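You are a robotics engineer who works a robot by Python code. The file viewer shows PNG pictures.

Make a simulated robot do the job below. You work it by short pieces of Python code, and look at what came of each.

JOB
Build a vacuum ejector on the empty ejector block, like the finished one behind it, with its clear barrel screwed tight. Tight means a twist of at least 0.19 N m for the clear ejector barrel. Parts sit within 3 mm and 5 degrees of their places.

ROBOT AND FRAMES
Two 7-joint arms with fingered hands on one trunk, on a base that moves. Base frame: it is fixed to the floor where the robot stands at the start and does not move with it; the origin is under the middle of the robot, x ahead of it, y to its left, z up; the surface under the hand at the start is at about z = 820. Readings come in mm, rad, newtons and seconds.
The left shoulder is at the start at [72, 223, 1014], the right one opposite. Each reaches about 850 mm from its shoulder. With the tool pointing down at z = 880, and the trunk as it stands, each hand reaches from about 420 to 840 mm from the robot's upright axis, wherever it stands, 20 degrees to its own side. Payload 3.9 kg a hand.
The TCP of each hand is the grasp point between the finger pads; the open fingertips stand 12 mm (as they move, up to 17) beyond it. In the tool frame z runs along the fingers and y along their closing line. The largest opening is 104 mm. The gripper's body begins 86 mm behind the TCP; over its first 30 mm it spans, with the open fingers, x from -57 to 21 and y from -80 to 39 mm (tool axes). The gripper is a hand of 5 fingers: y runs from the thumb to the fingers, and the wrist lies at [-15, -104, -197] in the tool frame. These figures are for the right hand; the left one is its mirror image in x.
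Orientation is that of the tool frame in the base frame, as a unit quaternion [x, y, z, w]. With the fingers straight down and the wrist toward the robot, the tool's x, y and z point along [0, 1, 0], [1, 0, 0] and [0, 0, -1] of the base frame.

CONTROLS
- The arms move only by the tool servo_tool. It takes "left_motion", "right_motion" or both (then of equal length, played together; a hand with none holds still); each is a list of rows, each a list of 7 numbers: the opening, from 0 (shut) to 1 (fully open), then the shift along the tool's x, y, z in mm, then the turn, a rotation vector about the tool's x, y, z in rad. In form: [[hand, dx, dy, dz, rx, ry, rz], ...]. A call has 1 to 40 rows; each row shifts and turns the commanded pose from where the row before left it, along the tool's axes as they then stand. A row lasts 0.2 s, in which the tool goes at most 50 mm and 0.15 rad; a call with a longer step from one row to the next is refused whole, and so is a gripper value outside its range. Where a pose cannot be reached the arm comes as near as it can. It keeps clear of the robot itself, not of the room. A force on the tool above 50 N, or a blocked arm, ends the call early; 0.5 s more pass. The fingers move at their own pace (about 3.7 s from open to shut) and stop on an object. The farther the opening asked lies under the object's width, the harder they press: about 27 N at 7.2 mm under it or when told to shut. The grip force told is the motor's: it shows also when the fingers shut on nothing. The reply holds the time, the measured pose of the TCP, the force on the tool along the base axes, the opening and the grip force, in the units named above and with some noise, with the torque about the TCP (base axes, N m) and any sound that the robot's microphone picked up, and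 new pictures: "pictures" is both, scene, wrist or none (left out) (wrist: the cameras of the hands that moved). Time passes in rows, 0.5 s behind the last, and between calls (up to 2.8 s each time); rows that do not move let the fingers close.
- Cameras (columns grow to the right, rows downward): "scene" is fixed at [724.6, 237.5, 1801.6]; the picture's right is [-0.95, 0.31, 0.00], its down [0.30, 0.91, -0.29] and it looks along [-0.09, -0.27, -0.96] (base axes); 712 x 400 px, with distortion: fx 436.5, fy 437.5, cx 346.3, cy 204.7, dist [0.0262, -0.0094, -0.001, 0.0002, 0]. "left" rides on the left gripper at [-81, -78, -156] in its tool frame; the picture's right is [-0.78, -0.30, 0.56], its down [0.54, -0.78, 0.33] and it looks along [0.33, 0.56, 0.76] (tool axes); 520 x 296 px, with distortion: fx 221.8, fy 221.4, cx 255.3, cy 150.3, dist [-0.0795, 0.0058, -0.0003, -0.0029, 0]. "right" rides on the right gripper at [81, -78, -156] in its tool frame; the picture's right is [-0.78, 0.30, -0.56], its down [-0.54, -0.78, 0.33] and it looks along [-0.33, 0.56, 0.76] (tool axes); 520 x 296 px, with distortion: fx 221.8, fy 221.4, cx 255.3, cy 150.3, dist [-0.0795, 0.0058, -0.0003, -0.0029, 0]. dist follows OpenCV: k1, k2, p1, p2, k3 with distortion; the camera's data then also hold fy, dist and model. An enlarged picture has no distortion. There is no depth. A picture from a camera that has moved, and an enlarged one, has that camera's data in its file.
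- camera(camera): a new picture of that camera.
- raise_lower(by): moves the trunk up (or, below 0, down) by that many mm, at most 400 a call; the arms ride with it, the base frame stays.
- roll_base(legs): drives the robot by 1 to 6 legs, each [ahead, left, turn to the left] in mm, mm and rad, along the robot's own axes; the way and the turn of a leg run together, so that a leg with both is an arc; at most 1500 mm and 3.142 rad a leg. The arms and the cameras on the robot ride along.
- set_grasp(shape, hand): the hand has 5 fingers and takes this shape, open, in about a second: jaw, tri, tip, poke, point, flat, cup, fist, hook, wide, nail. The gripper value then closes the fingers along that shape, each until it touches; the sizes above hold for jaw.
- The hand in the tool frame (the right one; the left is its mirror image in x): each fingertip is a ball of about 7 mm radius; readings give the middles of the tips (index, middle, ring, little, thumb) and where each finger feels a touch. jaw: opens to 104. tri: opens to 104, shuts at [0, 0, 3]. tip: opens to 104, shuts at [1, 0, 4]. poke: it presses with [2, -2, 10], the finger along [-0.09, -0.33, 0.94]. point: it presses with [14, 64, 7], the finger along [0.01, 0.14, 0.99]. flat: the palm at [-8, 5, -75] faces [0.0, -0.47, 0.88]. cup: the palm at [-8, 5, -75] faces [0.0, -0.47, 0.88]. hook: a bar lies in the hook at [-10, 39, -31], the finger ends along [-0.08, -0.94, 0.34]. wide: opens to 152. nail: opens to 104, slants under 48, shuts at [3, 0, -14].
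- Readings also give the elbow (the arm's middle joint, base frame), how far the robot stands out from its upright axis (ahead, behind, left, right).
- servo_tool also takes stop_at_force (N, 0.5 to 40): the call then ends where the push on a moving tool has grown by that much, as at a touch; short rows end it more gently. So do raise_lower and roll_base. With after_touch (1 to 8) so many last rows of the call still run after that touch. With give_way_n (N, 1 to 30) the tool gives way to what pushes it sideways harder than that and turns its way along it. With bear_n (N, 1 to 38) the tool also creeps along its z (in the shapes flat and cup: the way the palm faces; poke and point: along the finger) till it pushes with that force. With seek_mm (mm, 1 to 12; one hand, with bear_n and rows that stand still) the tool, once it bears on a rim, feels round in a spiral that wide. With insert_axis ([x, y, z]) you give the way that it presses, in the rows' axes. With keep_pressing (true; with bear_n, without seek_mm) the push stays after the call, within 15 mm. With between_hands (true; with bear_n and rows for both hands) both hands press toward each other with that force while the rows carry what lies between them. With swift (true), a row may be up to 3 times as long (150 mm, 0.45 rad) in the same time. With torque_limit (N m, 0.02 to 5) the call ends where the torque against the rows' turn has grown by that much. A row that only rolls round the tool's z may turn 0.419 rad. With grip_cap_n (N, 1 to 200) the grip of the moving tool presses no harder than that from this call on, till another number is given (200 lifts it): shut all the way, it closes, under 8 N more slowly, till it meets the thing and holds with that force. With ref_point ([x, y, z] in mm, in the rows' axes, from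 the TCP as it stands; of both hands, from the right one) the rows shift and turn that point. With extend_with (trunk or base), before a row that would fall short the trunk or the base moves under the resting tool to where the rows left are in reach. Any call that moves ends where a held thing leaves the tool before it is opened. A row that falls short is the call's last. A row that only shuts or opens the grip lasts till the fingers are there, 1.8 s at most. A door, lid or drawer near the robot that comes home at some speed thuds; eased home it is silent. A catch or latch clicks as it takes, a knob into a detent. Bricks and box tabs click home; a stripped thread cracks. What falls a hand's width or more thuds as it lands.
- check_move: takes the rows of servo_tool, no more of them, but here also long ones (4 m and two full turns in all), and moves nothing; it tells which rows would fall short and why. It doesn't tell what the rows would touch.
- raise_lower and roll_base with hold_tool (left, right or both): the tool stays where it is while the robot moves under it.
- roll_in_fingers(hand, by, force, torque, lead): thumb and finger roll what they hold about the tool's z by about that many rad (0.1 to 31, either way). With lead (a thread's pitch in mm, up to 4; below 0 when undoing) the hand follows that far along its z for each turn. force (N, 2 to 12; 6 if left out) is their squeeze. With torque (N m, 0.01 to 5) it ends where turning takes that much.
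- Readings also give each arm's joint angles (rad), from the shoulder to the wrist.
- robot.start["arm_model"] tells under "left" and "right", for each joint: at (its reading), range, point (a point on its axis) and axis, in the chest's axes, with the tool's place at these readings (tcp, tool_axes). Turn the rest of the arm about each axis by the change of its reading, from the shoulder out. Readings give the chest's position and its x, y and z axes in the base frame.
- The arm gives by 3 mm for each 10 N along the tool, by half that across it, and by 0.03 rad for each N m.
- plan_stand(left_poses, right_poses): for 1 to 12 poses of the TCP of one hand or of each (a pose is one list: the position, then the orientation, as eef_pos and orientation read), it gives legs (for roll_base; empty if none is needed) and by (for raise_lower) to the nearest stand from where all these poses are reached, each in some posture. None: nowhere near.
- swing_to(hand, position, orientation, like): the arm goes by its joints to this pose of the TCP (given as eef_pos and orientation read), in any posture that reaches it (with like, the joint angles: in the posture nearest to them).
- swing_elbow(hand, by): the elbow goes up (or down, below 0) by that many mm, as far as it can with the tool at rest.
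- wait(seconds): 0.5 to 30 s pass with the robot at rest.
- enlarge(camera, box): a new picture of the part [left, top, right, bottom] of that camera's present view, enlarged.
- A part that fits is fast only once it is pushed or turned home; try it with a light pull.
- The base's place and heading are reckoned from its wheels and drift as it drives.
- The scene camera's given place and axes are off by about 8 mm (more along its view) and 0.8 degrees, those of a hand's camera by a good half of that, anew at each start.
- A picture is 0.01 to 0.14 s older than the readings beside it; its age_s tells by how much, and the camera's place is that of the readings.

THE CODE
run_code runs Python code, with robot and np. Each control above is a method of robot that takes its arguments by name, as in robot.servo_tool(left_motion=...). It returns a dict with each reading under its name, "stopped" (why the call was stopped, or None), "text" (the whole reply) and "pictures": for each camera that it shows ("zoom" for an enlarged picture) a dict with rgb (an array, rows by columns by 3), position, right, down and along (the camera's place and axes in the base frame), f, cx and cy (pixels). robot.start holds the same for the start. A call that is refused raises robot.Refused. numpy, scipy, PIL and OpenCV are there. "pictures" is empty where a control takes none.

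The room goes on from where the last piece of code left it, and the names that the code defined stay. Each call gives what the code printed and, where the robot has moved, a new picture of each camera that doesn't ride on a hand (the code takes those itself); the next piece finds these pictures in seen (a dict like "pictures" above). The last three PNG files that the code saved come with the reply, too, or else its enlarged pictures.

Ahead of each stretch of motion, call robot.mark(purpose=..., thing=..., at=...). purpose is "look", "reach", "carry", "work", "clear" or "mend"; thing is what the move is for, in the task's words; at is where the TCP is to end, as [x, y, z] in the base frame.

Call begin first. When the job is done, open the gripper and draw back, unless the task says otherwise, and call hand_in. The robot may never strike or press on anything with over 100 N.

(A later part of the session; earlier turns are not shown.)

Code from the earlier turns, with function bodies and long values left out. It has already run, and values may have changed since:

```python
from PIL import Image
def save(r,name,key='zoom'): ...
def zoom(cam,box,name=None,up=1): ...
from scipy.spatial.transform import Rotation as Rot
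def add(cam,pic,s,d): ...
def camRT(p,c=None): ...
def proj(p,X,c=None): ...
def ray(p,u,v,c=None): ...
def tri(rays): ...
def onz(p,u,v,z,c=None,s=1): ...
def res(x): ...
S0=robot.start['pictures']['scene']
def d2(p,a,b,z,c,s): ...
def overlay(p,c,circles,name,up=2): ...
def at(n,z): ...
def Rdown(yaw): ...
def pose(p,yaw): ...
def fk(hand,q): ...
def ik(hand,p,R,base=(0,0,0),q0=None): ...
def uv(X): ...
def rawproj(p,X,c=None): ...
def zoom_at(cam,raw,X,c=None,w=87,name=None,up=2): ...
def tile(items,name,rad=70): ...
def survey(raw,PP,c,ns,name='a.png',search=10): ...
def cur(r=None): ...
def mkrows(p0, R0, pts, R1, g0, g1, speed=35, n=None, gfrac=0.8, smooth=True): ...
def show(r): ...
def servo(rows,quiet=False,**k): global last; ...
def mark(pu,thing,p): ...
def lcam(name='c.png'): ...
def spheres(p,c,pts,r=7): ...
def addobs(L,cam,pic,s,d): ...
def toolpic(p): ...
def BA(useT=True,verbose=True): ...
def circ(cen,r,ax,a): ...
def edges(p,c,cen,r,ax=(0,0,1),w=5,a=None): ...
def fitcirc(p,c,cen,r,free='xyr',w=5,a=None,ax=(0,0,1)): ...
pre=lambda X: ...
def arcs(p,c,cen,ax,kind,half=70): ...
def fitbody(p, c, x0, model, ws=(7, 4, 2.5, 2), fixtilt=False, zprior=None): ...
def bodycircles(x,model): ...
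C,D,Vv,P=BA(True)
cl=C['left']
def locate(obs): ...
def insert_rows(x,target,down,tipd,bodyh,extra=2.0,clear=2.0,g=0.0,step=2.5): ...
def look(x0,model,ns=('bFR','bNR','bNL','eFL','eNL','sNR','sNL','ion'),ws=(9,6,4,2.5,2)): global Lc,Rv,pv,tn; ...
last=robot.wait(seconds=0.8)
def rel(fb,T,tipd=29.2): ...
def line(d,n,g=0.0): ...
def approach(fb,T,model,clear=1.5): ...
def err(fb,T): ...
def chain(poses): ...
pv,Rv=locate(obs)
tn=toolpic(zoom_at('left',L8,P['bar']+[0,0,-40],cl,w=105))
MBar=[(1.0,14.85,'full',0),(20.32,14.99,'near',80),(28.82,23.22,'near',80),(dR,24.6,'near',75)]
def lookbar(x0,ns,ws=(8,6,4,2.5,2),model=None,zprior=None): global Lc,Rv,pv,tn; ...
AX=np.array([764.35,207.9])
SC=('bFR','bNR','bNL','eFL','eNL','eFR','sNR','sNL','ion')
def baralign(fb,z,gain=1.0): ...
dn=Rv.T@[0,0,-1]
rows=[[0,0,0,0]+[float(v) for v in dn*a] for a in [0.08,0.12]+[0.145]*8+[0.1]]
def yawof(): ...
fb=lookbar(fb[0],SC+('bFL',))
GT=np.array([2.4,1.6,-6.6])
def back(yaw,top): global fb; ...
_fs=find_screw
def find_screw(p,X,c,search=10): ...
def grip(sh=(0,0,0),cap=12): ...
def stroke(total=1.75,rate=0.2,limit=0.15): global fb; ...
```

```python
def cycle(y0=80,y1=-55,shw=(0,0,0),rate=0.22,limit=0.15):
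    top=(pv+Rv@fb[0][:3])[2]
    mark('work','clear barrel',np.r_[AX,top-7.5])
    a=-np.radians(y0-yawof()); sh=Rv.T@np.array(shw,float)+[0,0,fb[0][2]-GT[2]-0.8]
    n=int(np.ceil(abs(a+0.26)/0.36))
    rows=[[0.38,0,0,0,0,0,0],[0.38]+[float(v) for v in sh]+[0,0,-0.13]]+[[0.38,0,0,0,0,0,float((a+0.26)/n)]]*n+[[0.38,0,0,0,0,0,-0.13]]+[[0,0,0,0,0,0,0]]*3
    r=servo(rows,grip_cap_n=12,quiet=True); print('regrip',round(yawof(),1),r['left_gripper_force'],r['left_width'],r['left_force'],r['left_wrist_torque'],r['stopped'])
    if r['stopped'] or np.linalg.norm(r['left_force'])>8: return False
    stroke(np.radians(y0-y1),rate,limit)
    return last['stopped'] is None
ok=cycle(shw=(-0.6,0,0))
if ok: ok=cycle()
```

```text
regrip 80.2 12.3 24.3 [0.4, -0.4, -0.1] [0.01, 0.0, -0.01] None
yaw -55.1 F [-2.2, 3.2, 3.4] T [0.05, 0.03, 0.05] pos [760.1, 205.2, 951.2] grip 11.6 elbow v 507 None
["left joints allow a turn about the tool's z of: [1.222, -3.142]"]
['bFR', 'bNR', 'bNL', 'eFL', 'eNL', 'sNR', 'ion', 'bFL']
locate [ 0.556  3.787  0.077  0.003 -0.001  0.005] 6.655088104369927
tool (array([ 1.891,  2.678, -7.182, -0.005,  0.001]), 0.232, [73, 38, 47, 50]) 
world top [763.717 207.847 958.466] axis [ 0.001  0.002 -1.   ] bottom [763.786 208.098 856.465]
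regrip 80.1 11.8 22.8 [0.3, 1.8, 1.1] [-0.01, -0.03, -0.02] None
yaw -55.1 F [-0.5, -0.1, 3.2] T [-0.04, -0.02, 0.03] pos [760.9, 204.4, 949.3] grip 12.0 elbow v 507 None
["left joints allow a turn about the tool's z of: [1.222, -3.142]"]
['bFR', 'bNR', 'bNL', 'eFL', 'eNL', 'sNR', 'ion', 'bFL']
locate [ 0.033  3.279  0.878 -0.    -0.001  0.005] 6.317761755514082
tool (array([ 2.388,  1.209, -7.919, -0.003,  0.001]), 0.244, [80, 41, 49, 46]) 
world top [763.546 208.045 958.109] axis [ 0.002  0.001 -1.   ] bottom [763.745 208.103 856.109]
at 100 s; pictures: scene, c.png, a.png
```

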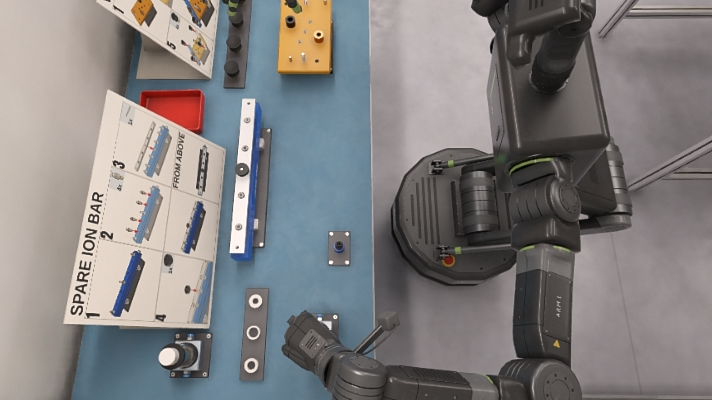

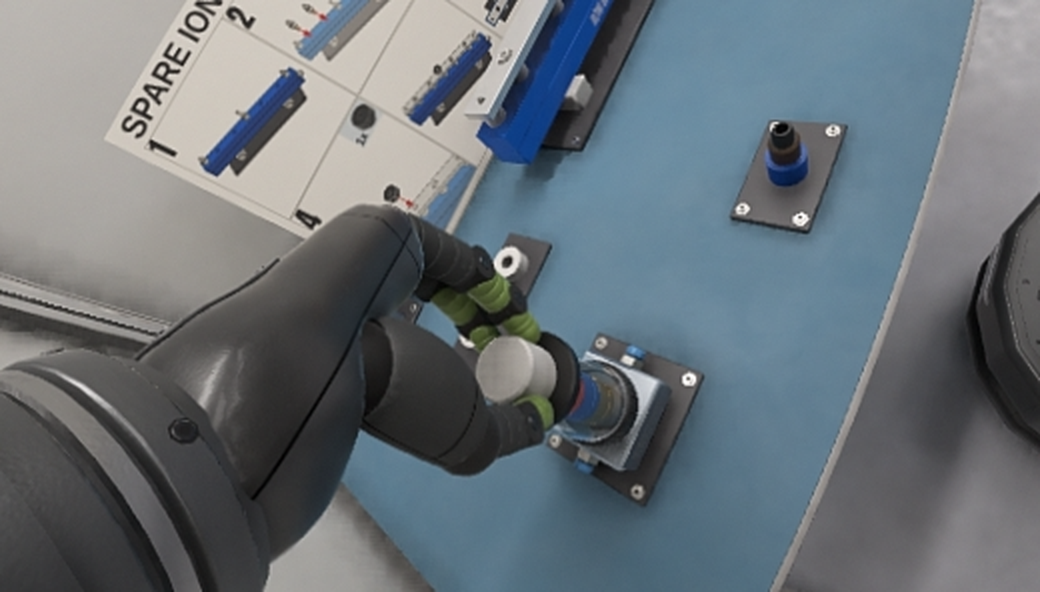

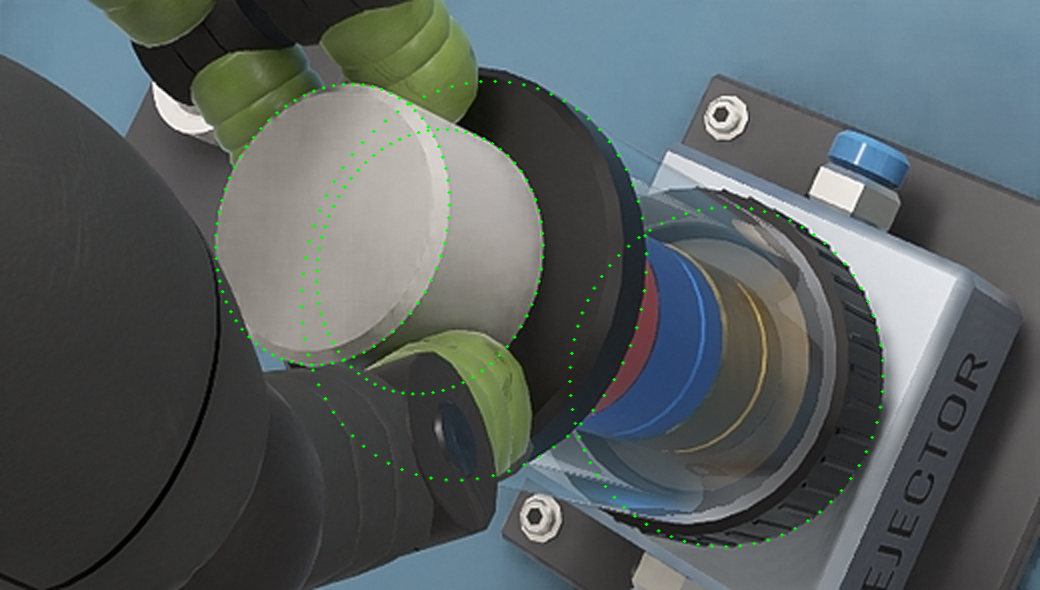

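```python
for i in range(3):
    ok=cycle()
    if not ok or (pv+Rv@fb[0][:3])[2]<955.8: break
```

```text
regrip 80.1 8.4 23.8 [0.0, 1.1, -0.7] [0.02, 0.02, -0.02] None
yaw -54.5 F [-0.5, 1.0, 2.7] T [-0.03, -0.01, 0.06] pos [761.3, 204.7, 949.7] grip 11.8 elbow v 506 None
["left joints allow a turn about the tool's z of: [1.222, -3.142]"]
['bFR', 'bNR', 'bNL', 'eFL', 'eNL', 'sNR', 'ion', 'bFL']
locate [-0.351  3.851  0.484  0.001 -0.002  0.002] 5.701099791371287
tool (array([ 1.823,  2.002, -7.421, -0.006, -0.002]), 0.242, [87, 38, 48, 46]) 
world top [763.54  207.969 957.623] axis [ 0.002  0.001 -1.   ] bottom [763.696 208.061 855.622]
regrip 79.8 8.6 22.6 [0.5, 0.8, 0.9] [0.04, -0.01, 0.01] None
yaw -55.4 F [2.0, 2.5, 4.5] T [0.05, 0.06, 0.05] pos [762.5, 205.6, 947.5] grip 11.9 elbow v 510 None
["left joints allow a turn about the tool's z of: [1.222, -3.142]"]
['bFR', 'bNR', 'bNL', 'eFL', 'eNL', 'sNR', 'ion', 'bFL']
locate [-0.951  3.406  1.514  0.002 -0.     0.004] 7.233740730897608
tool (array([ 1.082,  1.944, -7.915, -0.005,  0.001]), 0.248, [83, 40, 50, 47]) 
world top [763.498 207.993 956.937] axis [ 0.002  0.001 -1.   ] bottom [763.723 208.08  854.936]
regrip 80.1 8.1 23.8 [-0.1, 1.4, -0.4] [0.0, 0.04, -0.04] None
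yaw -54.8 F [-0.2, 0.6, 3.4] T [0.02, 0.03, 0.02] pos [762.0, 205.3, 948.6] grip 12.2 elbow v 508 None
["left joints allow a turn about the tool's z of: [1.222, -3.142]"]
['bFR', 'bNR', 'bNL', 'eFL', 'eNL', 'sNR', 'ion', 'bFL']
locate [-1.357  3.153  0.445 -0.    -0.001  0.004] 5.8662432414758845
tool (array([ 2.205,  2.208, -7.305, -0.001,  0.002]), 0.248, [80, 38, 47, 52]) 
world top [763.722 207.904 956.347] axis [ 0.     0.002 -1.   ] bottom [763.736 208.103 854.347]
at 123 s; pictures: scene, c.png, a.png
```

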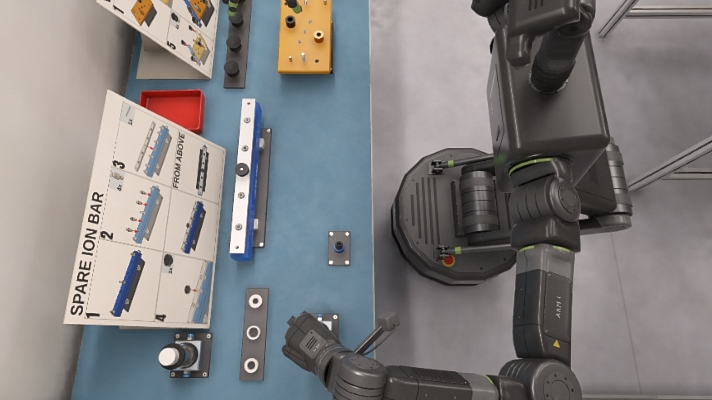

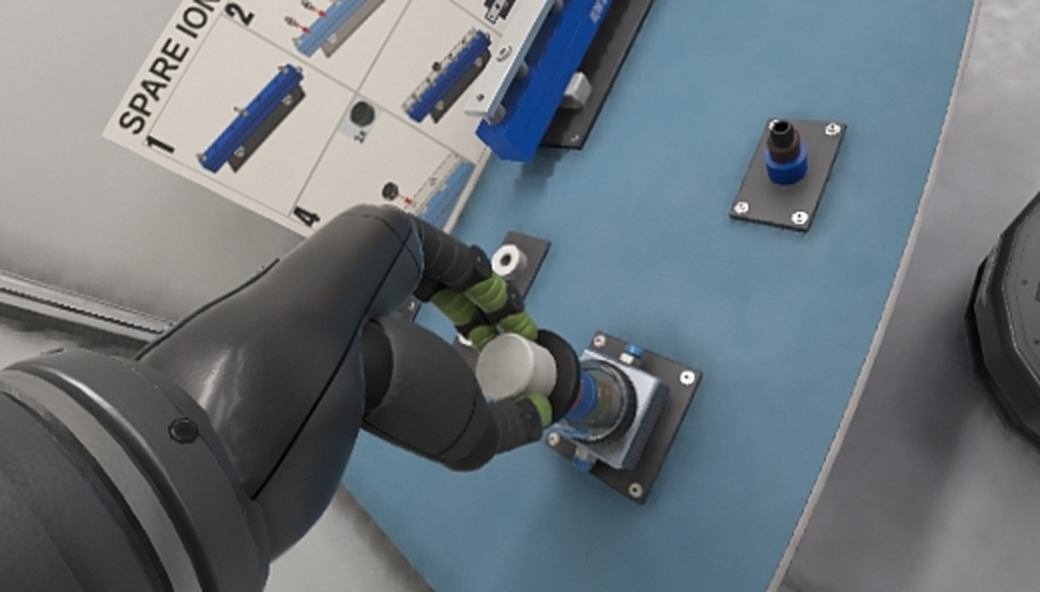

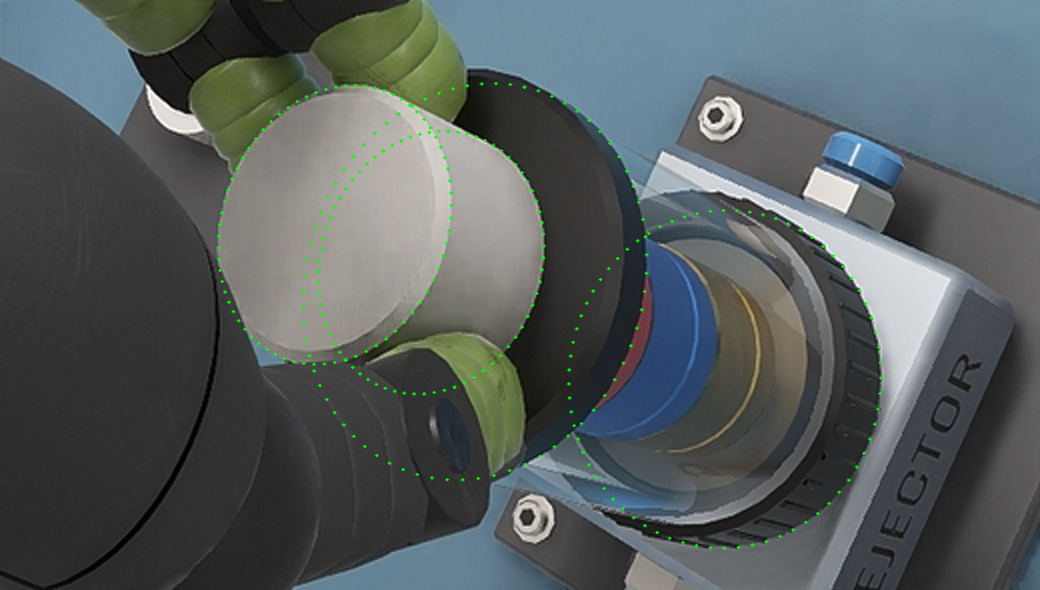

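```python
for i in range(4):
    ok=cycle(rate=0.18 if i==0 else 0.12,limit=0.13)
    if not ok or abs(last['left_wrist_torque'][2])>0.11: break
show(last)
```

```text
regrip 80.2 8.0 25.3 [-1.3, -1.1, 2.0] [0.05, -0.02, 0.02] None
yaw -55.0 F [-1.5, 2.1, 5.4] T [0.05, 0.11, 0.03] pos [760.2, 206.3, 947.7] grip 12.1 elbow v 509 None
["left joints allow a turn about the tool's z of: [1.222, -3.142]"]
['bFR', 'bNR', 'bNL', 'eFL', 'eNL', 'sNR', 'ion', 'bFL']
locate [ 0.374  3.228  0.76   0.002 -0.     0.006] 5.744704156967911
tool (array([ 1.54 ,  3.054, -7.402, -0.002, -0.003]), 0.244, [85, 38, 46, 51]) 
world top [763.561 207.92  955.875] axis [ 0.001  0.002 -1.   ] bottom [763.693 208.089 853.875]
regrip 79.9 11.9 22.5 [0.5, -0.1, 0.5] [-0.02, 0.01, 0.03] None
yaw -18.6 F [0.7, 0.6, -0.2] T [0.03, -0.01, 0.12] pos [760.7, 206.0, 947.3] grip 12.0 elbow v 513 stopped in row 16 (left hand): the torque grew by the amount asked; the commanded pose is now the measured one
["left joints allow a turn about the tool's z of: [1.92, -2.618]", 'stopped in row 16 (left hand): the torque grew by the amount asked; the commanded pose is now the measured one']
['bFR', 'bNR', 'bNL', 'eFL', 'eNL', 'eFR', 'sNR', 'ion']
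locate [ 0.299  0.897  0.356  0.002 -0.003  0.003] 2.681492126988106
tool (array([ 1.326,  2.342, -7.731, -0.002,  0.004]), 0.243, [82, 41, 48, 51]) 
world top [763.656 207.37  955.384] axis [ 0.001  0.002 -1.   ] bottom [763.791 207.62  853.384]
clock: 139.9
left_eef_pos: [760.7, 206.0, 947.3]
left_orientation: [0.812, 0.583, -0.001, -0.003]
left_force: [0.7, 0.6, -0.2]
left_wrist_torque: [0.03, -0.01, 0.12]
left_width: 23.3
left_gripper_force: 12.0
left_shape: tri
left_fingertips: [[-8.2, 18.1, 4.0], [9.2, 18.4, 3.8], [24.7, -3.8, -66.9], [37.2, -5.0, -71.5], [-0.9, -20.2, 4.1]]
left_touch: [[-7.8, 13.6, 5.4], [7.7, 13.5, 3.5], -, -, [-0.9, -15.2, 2.9]]
left_joint angles: [2.379, 1.449, -1.798, 1.768, 1.524, -1.292, 0.293]
left_elbow: [423.0, 402.8, 1042.9]
left joints allow a turn about the tool's z of: [1.92, -2.618]
chest position: [181.2, -93.7, 1023.6]
stopped in row 16 (left hand): the torque grew by the amount asked; the commanded pose is now the measured one
elbow v 513 stopped stopped in row 16 (left hand): the torque grew by the amount asked; the commanded pose is now the measured one
at 140 s; pictures: scene, c.png, a.png
```

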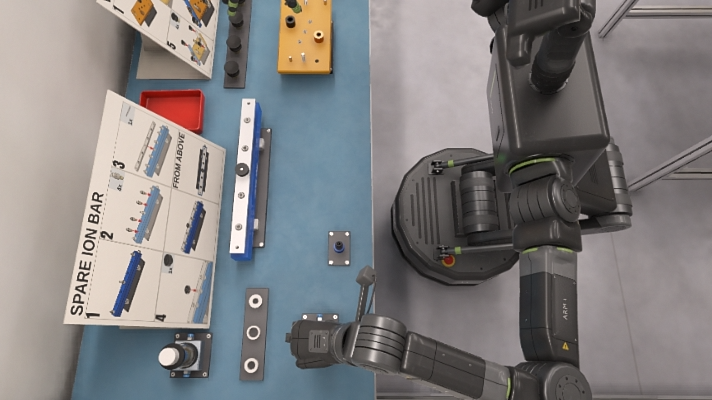

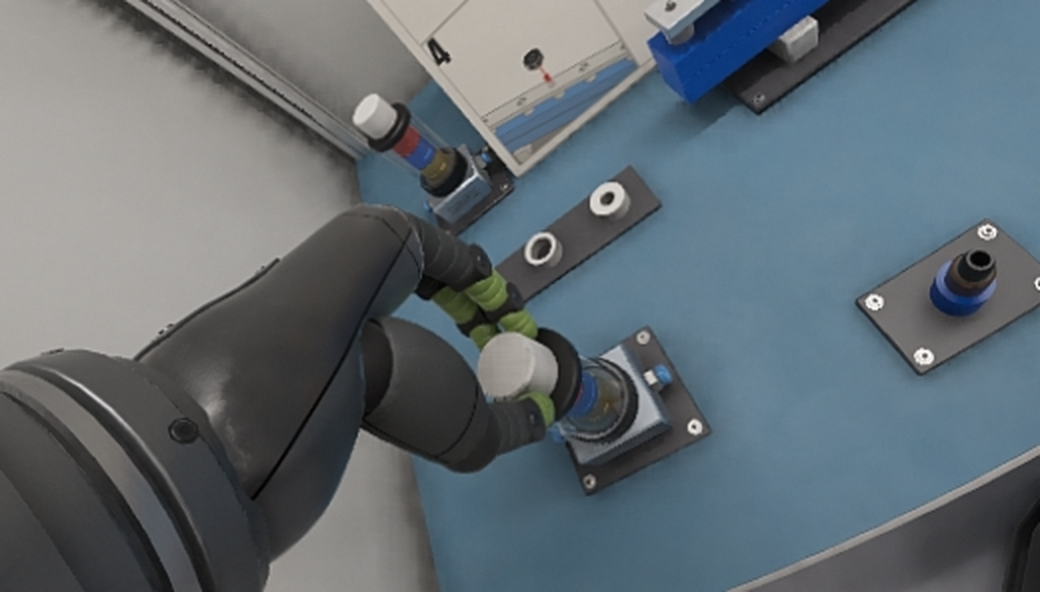

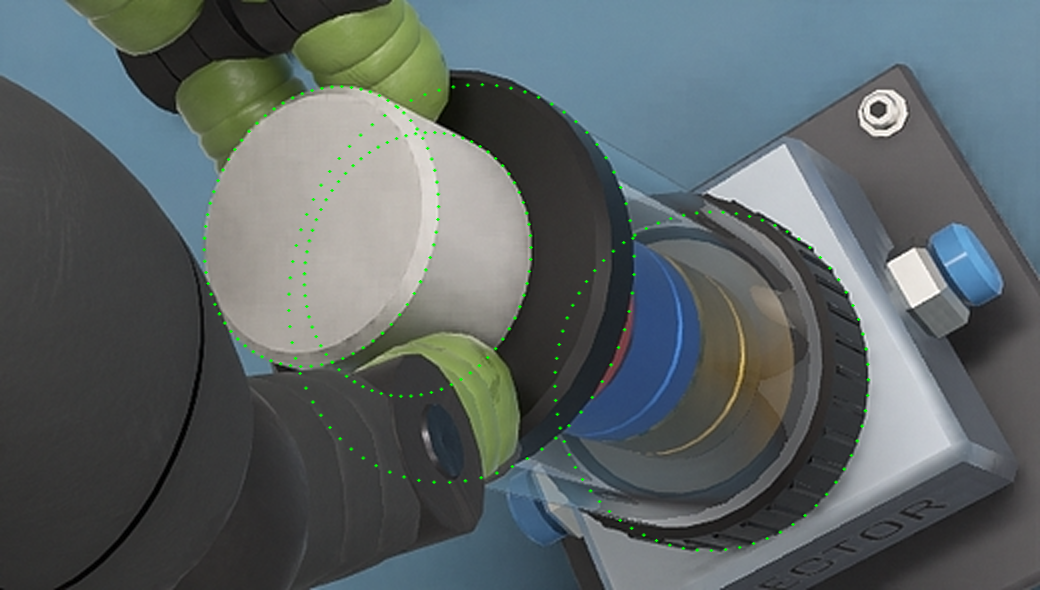

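```python
mark('work','clear barrel',np.r_[AX,947.5])
rows=[[0,0,0,0,0,0,0]]*2+[[0,0,0,0,0,0,0.03]]*20
servo(rows,grip_cap_n=20,torque_limit=0.14); print(yawof())
tn_prev=tn
fb=lookbar(fb[0],SC)
```

```text
clock: 143.4
left_eef_pos: [760.2, 206.1, 947.2]
left_orientation: [0.861, 0.509, 0.0, -0.004]
left_force: [-1.0, 0.0, 0.3]
left_wrist_torque: [-0.01, -0.02, 0.24]
left_width: 21.1
left_gripper_force: 20.0
left_shape: tri
left_fingertips: [[-10.4, 18.1, 4.6], [8.6, 16.9, 4.1], [24.7, -3.8, -66.9], [37.2, -5.0, -71.5], [-0.9, -18.8, 2.8]]
left_touch: [[-6.7, 13.7, 3.9], [8.4, 13.6, 4.1], -, -, [-1.9, -14.4, 3.2]]
left_joint angles: [2.353, 1.449, -1.777, 1.709, 1.646, -1.274, 0.059]
left_elbow: [423.0, 402.8, 1042.9]
left joints allow a turn about the tool's z of: [1.745, -2.793]
chest position: [181.2, -93.7, 1023.6]
stopped in row 9 (left hand): the torque grew by the amount asked; the commanded pose is now the measured one
elbow v 513 stopped stopped in row 9 (left hand): the torque grew by the amount asked; the commanded pose is now the measured one
-28.818326314370843
['bFR', 'bNR', 'bNL', 'eFL', 'eNL', 'eFR', 'sNR', 'ion']
locate [ 0.038  1.424  0.499  0.002 -0.002  0.004] 3.0505346615698565
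tool (array([ 1.679,  2.91 , -7.671, -0.004,  0.007]), 0.244, [83, 42, 48, 52]) 
world top [763.616 207.535 955.362] axis [ 0.001  0.002 -1.   ] bottom [763.761 207.744 853.359]
at 143 s; pictures: scene, c.png, a.png
```

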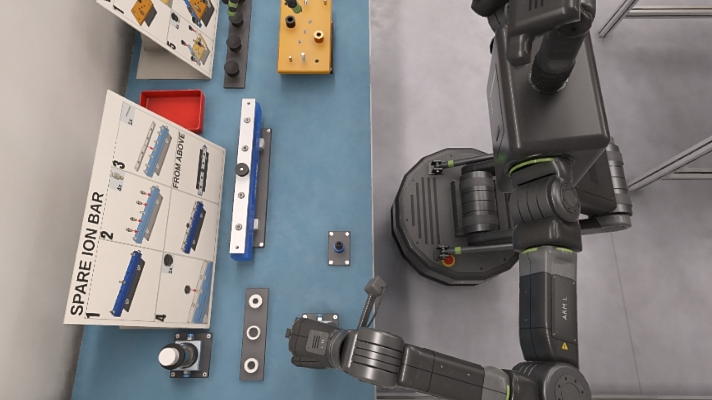

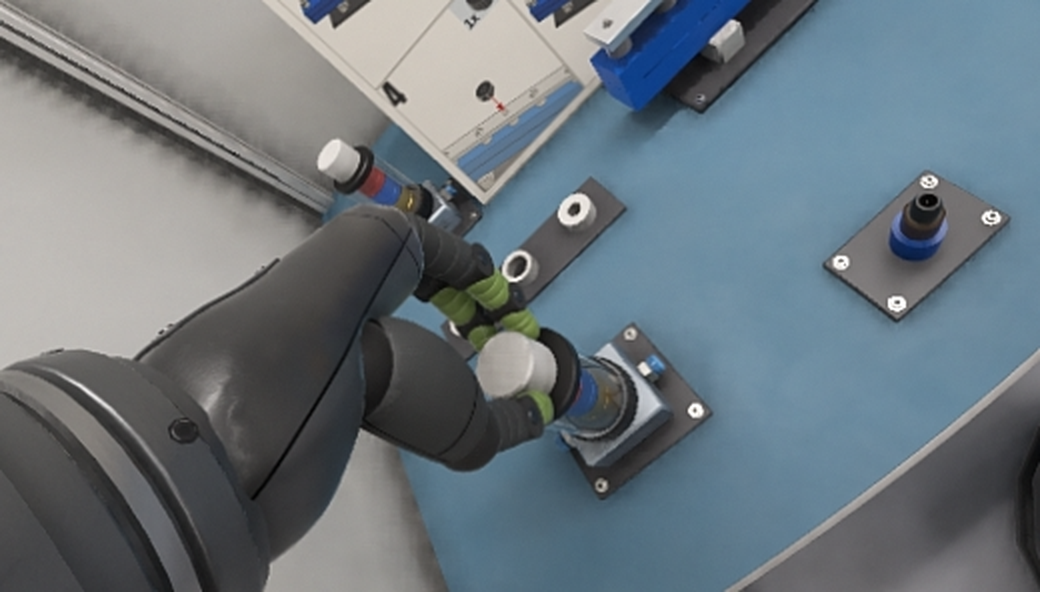

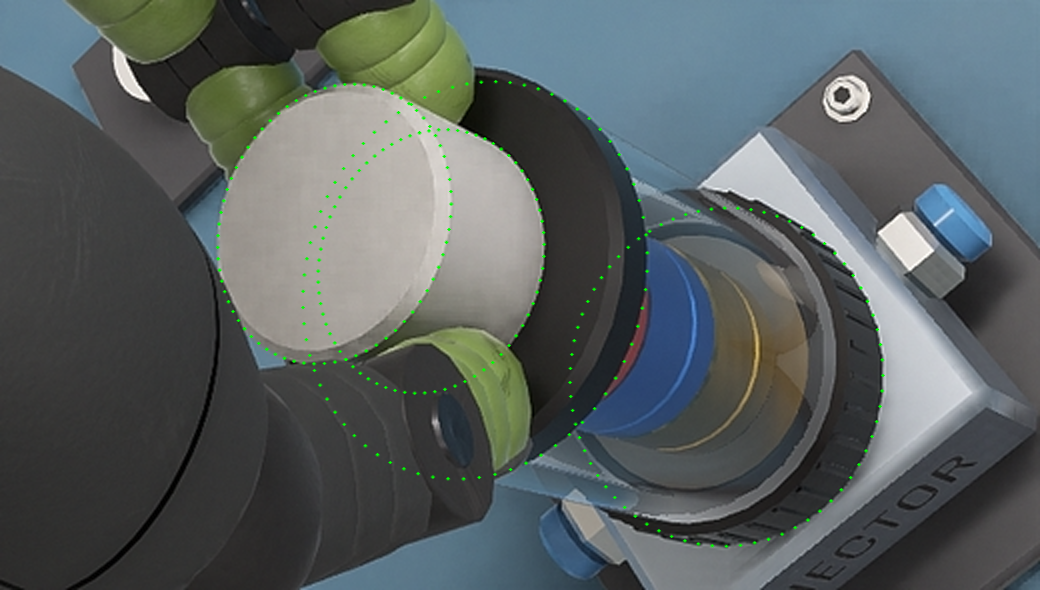

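```python
T=[]
for i in range(3):
    last=robot.wait(seconds=0.5); T.append(last['left_wrist_torque'][2])
print(T,np.mean(T))
# sample's height with the same model, from this view
ps=toolpic(zoom_at('left',Lc,P['stop']-[0,0,45],cl,w=125)); dn=Rv.T@[0,0,-1]
fs=fitbody(ps,cl,np.r_[Rv.T@(P['stop']+[0,0,1]-pv),dn[:2]],MBar,ws=(4,3,2,2),fixtilt=True); print(fs,pv+Rv@fs[0][:3])
overlay(ps,cl,bodycircles(fs[0],MBar),'a.png')
```

```text
[0.26, 0.24, 0.28] 0.26
(array([ 93.349, 258.723,  -7.832,  -0.006,   0.007]), 0.108, [77, 56, 56, 30]) [1032.104  165.625  954.505]
at 145 s; pictures: scene, a.png
```

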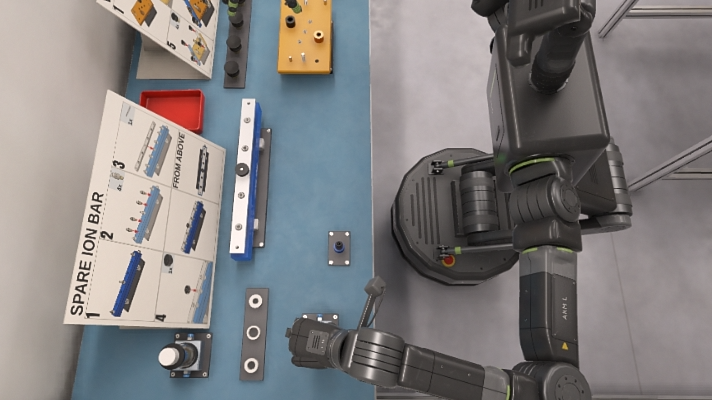

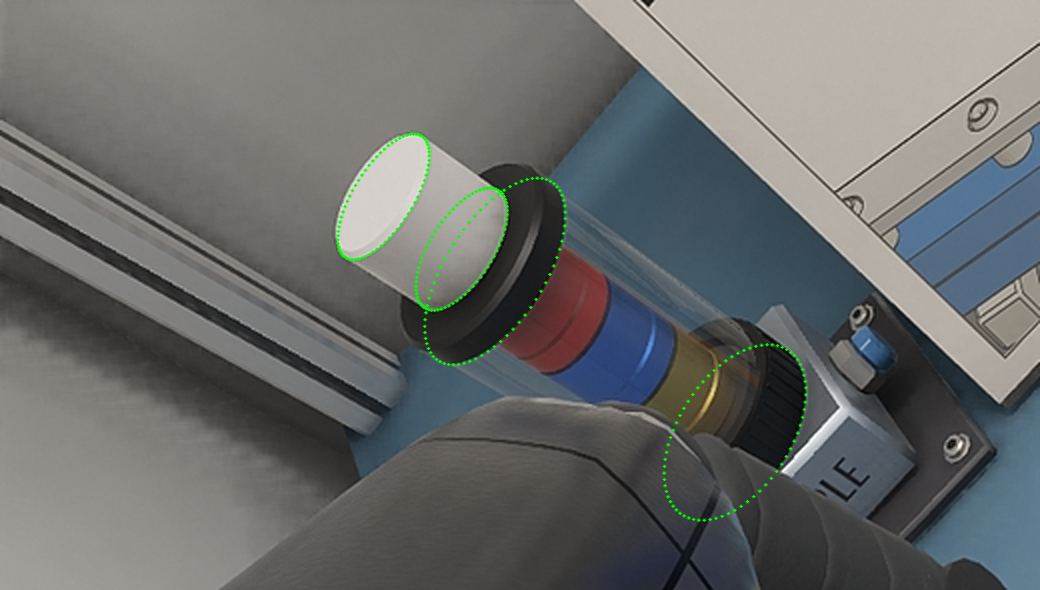

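```python
goal=np.array([625,228,1020.])
mark('clear','clear barrel',goal)
servo([[0.45,0,0,0,0,0,0]],quiet=True); print(last['left_width'],last['left_wrist_torque'])
if last['left_width']<36: servo([[0.45,0,0,0,0,0,0]]*2,quiet=True)
p0,R0_=cur()
servo(mkrows(p0,R0_,[p0+[0,0,35],p0+[0,0,70],goal],Rdown(0),0.45,0.9,speed=35))
Lf=lcam(None)
zoom_at('left',Lf,np.array([800,200,915.]),cl,w=190,name='a.png')
zoom('scene',[140,280,360,400],'b.png',1.5)
Sf=robot.camera(camera='scene')['pictures']['scene']
Image.fromarray(np.vstack([S0['rgb'],Sf['rgb']])).save('c.png')
```

```text
45.7 [-0.01, 0.05, -0.03]
clock: 149.0
left_eef_pos: [622.0, 228.4, 1020.2]
left_orientation: [0.705, 0.709, 0.001, 0.001]
left_force: [0.4, -0.7, 0.5]
left_wrist_torque: [-0.01, 0.0, 0.0]
left_width: 94.6
left_gripper_force: 0.0
left_shape: tri
left_fingertips: [[-7.8, 53.3, 4.0], [8.9, 54.2, 3.7], [24.9, -6.1, -55.1], [35.9, -8.6, -62.1], [-0.3, -54.7, 3.2]]
left_joint angles: [2.538, 1.62, -1.494, 2.138, 1.513, -1.827, 0.733]
left_elbow: [374.8, 423.5, 1018.1]
left joints allow a turn about the tool's z of: [1.92, -0.349]
chest position: [180.7, -93.5, 1022.0]
elbow v 518 stopped None
at 149 s; pictures: scene, a.png, b.png, c.png
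```

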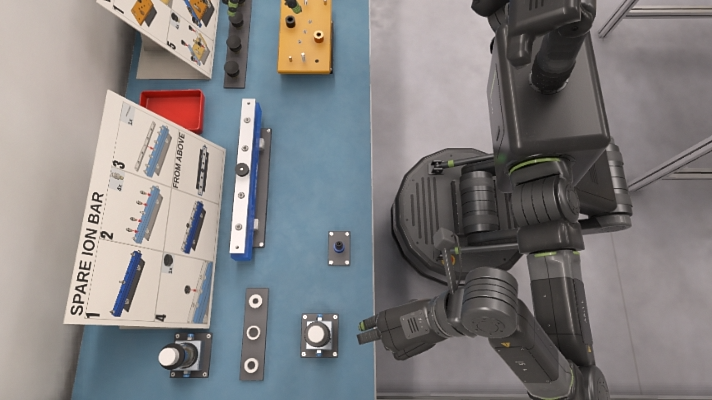

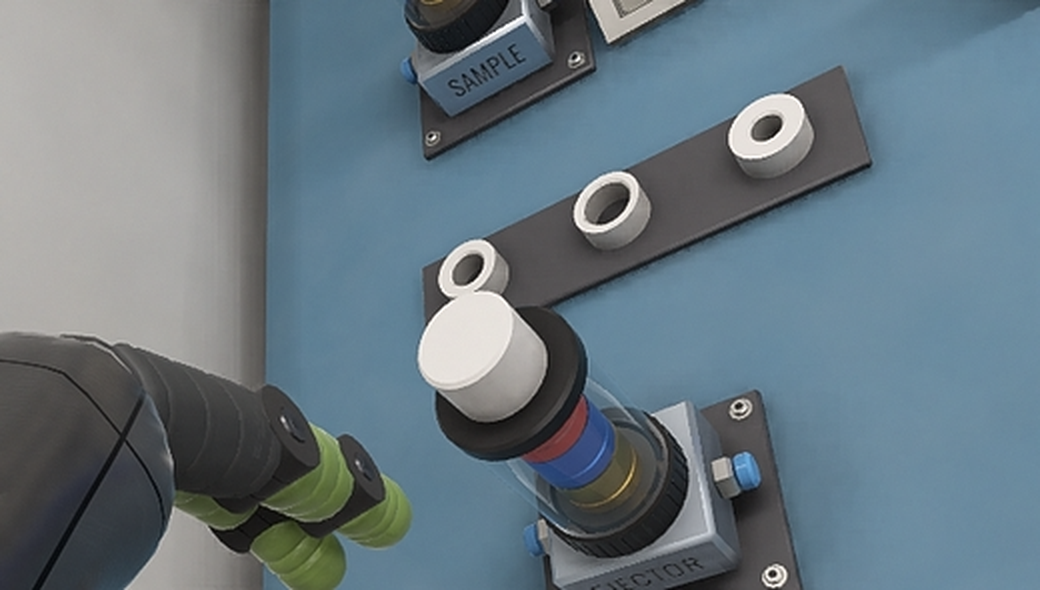

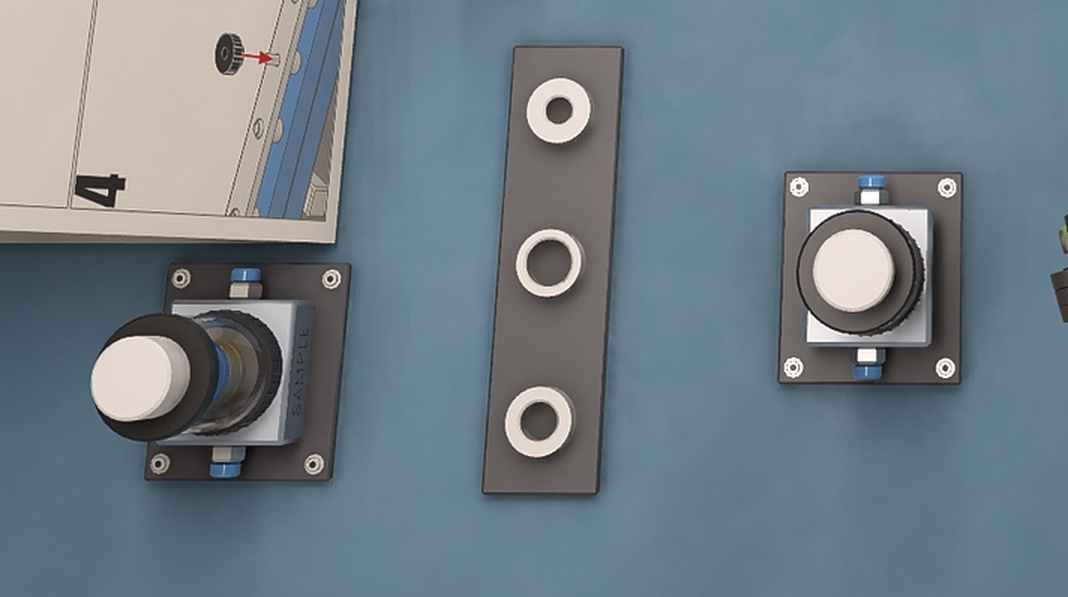

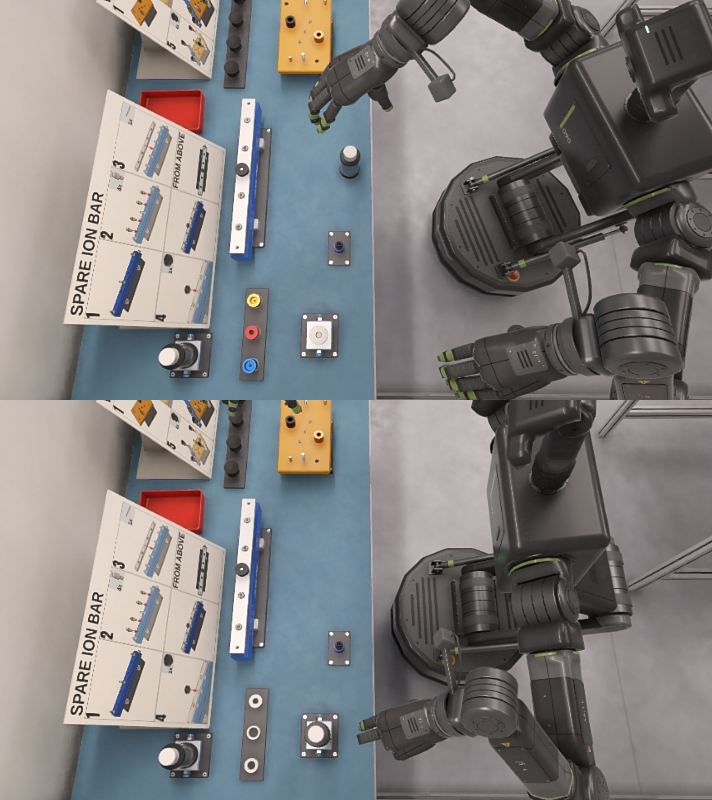

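Request:
hand_in()

```text
Handed in.
```

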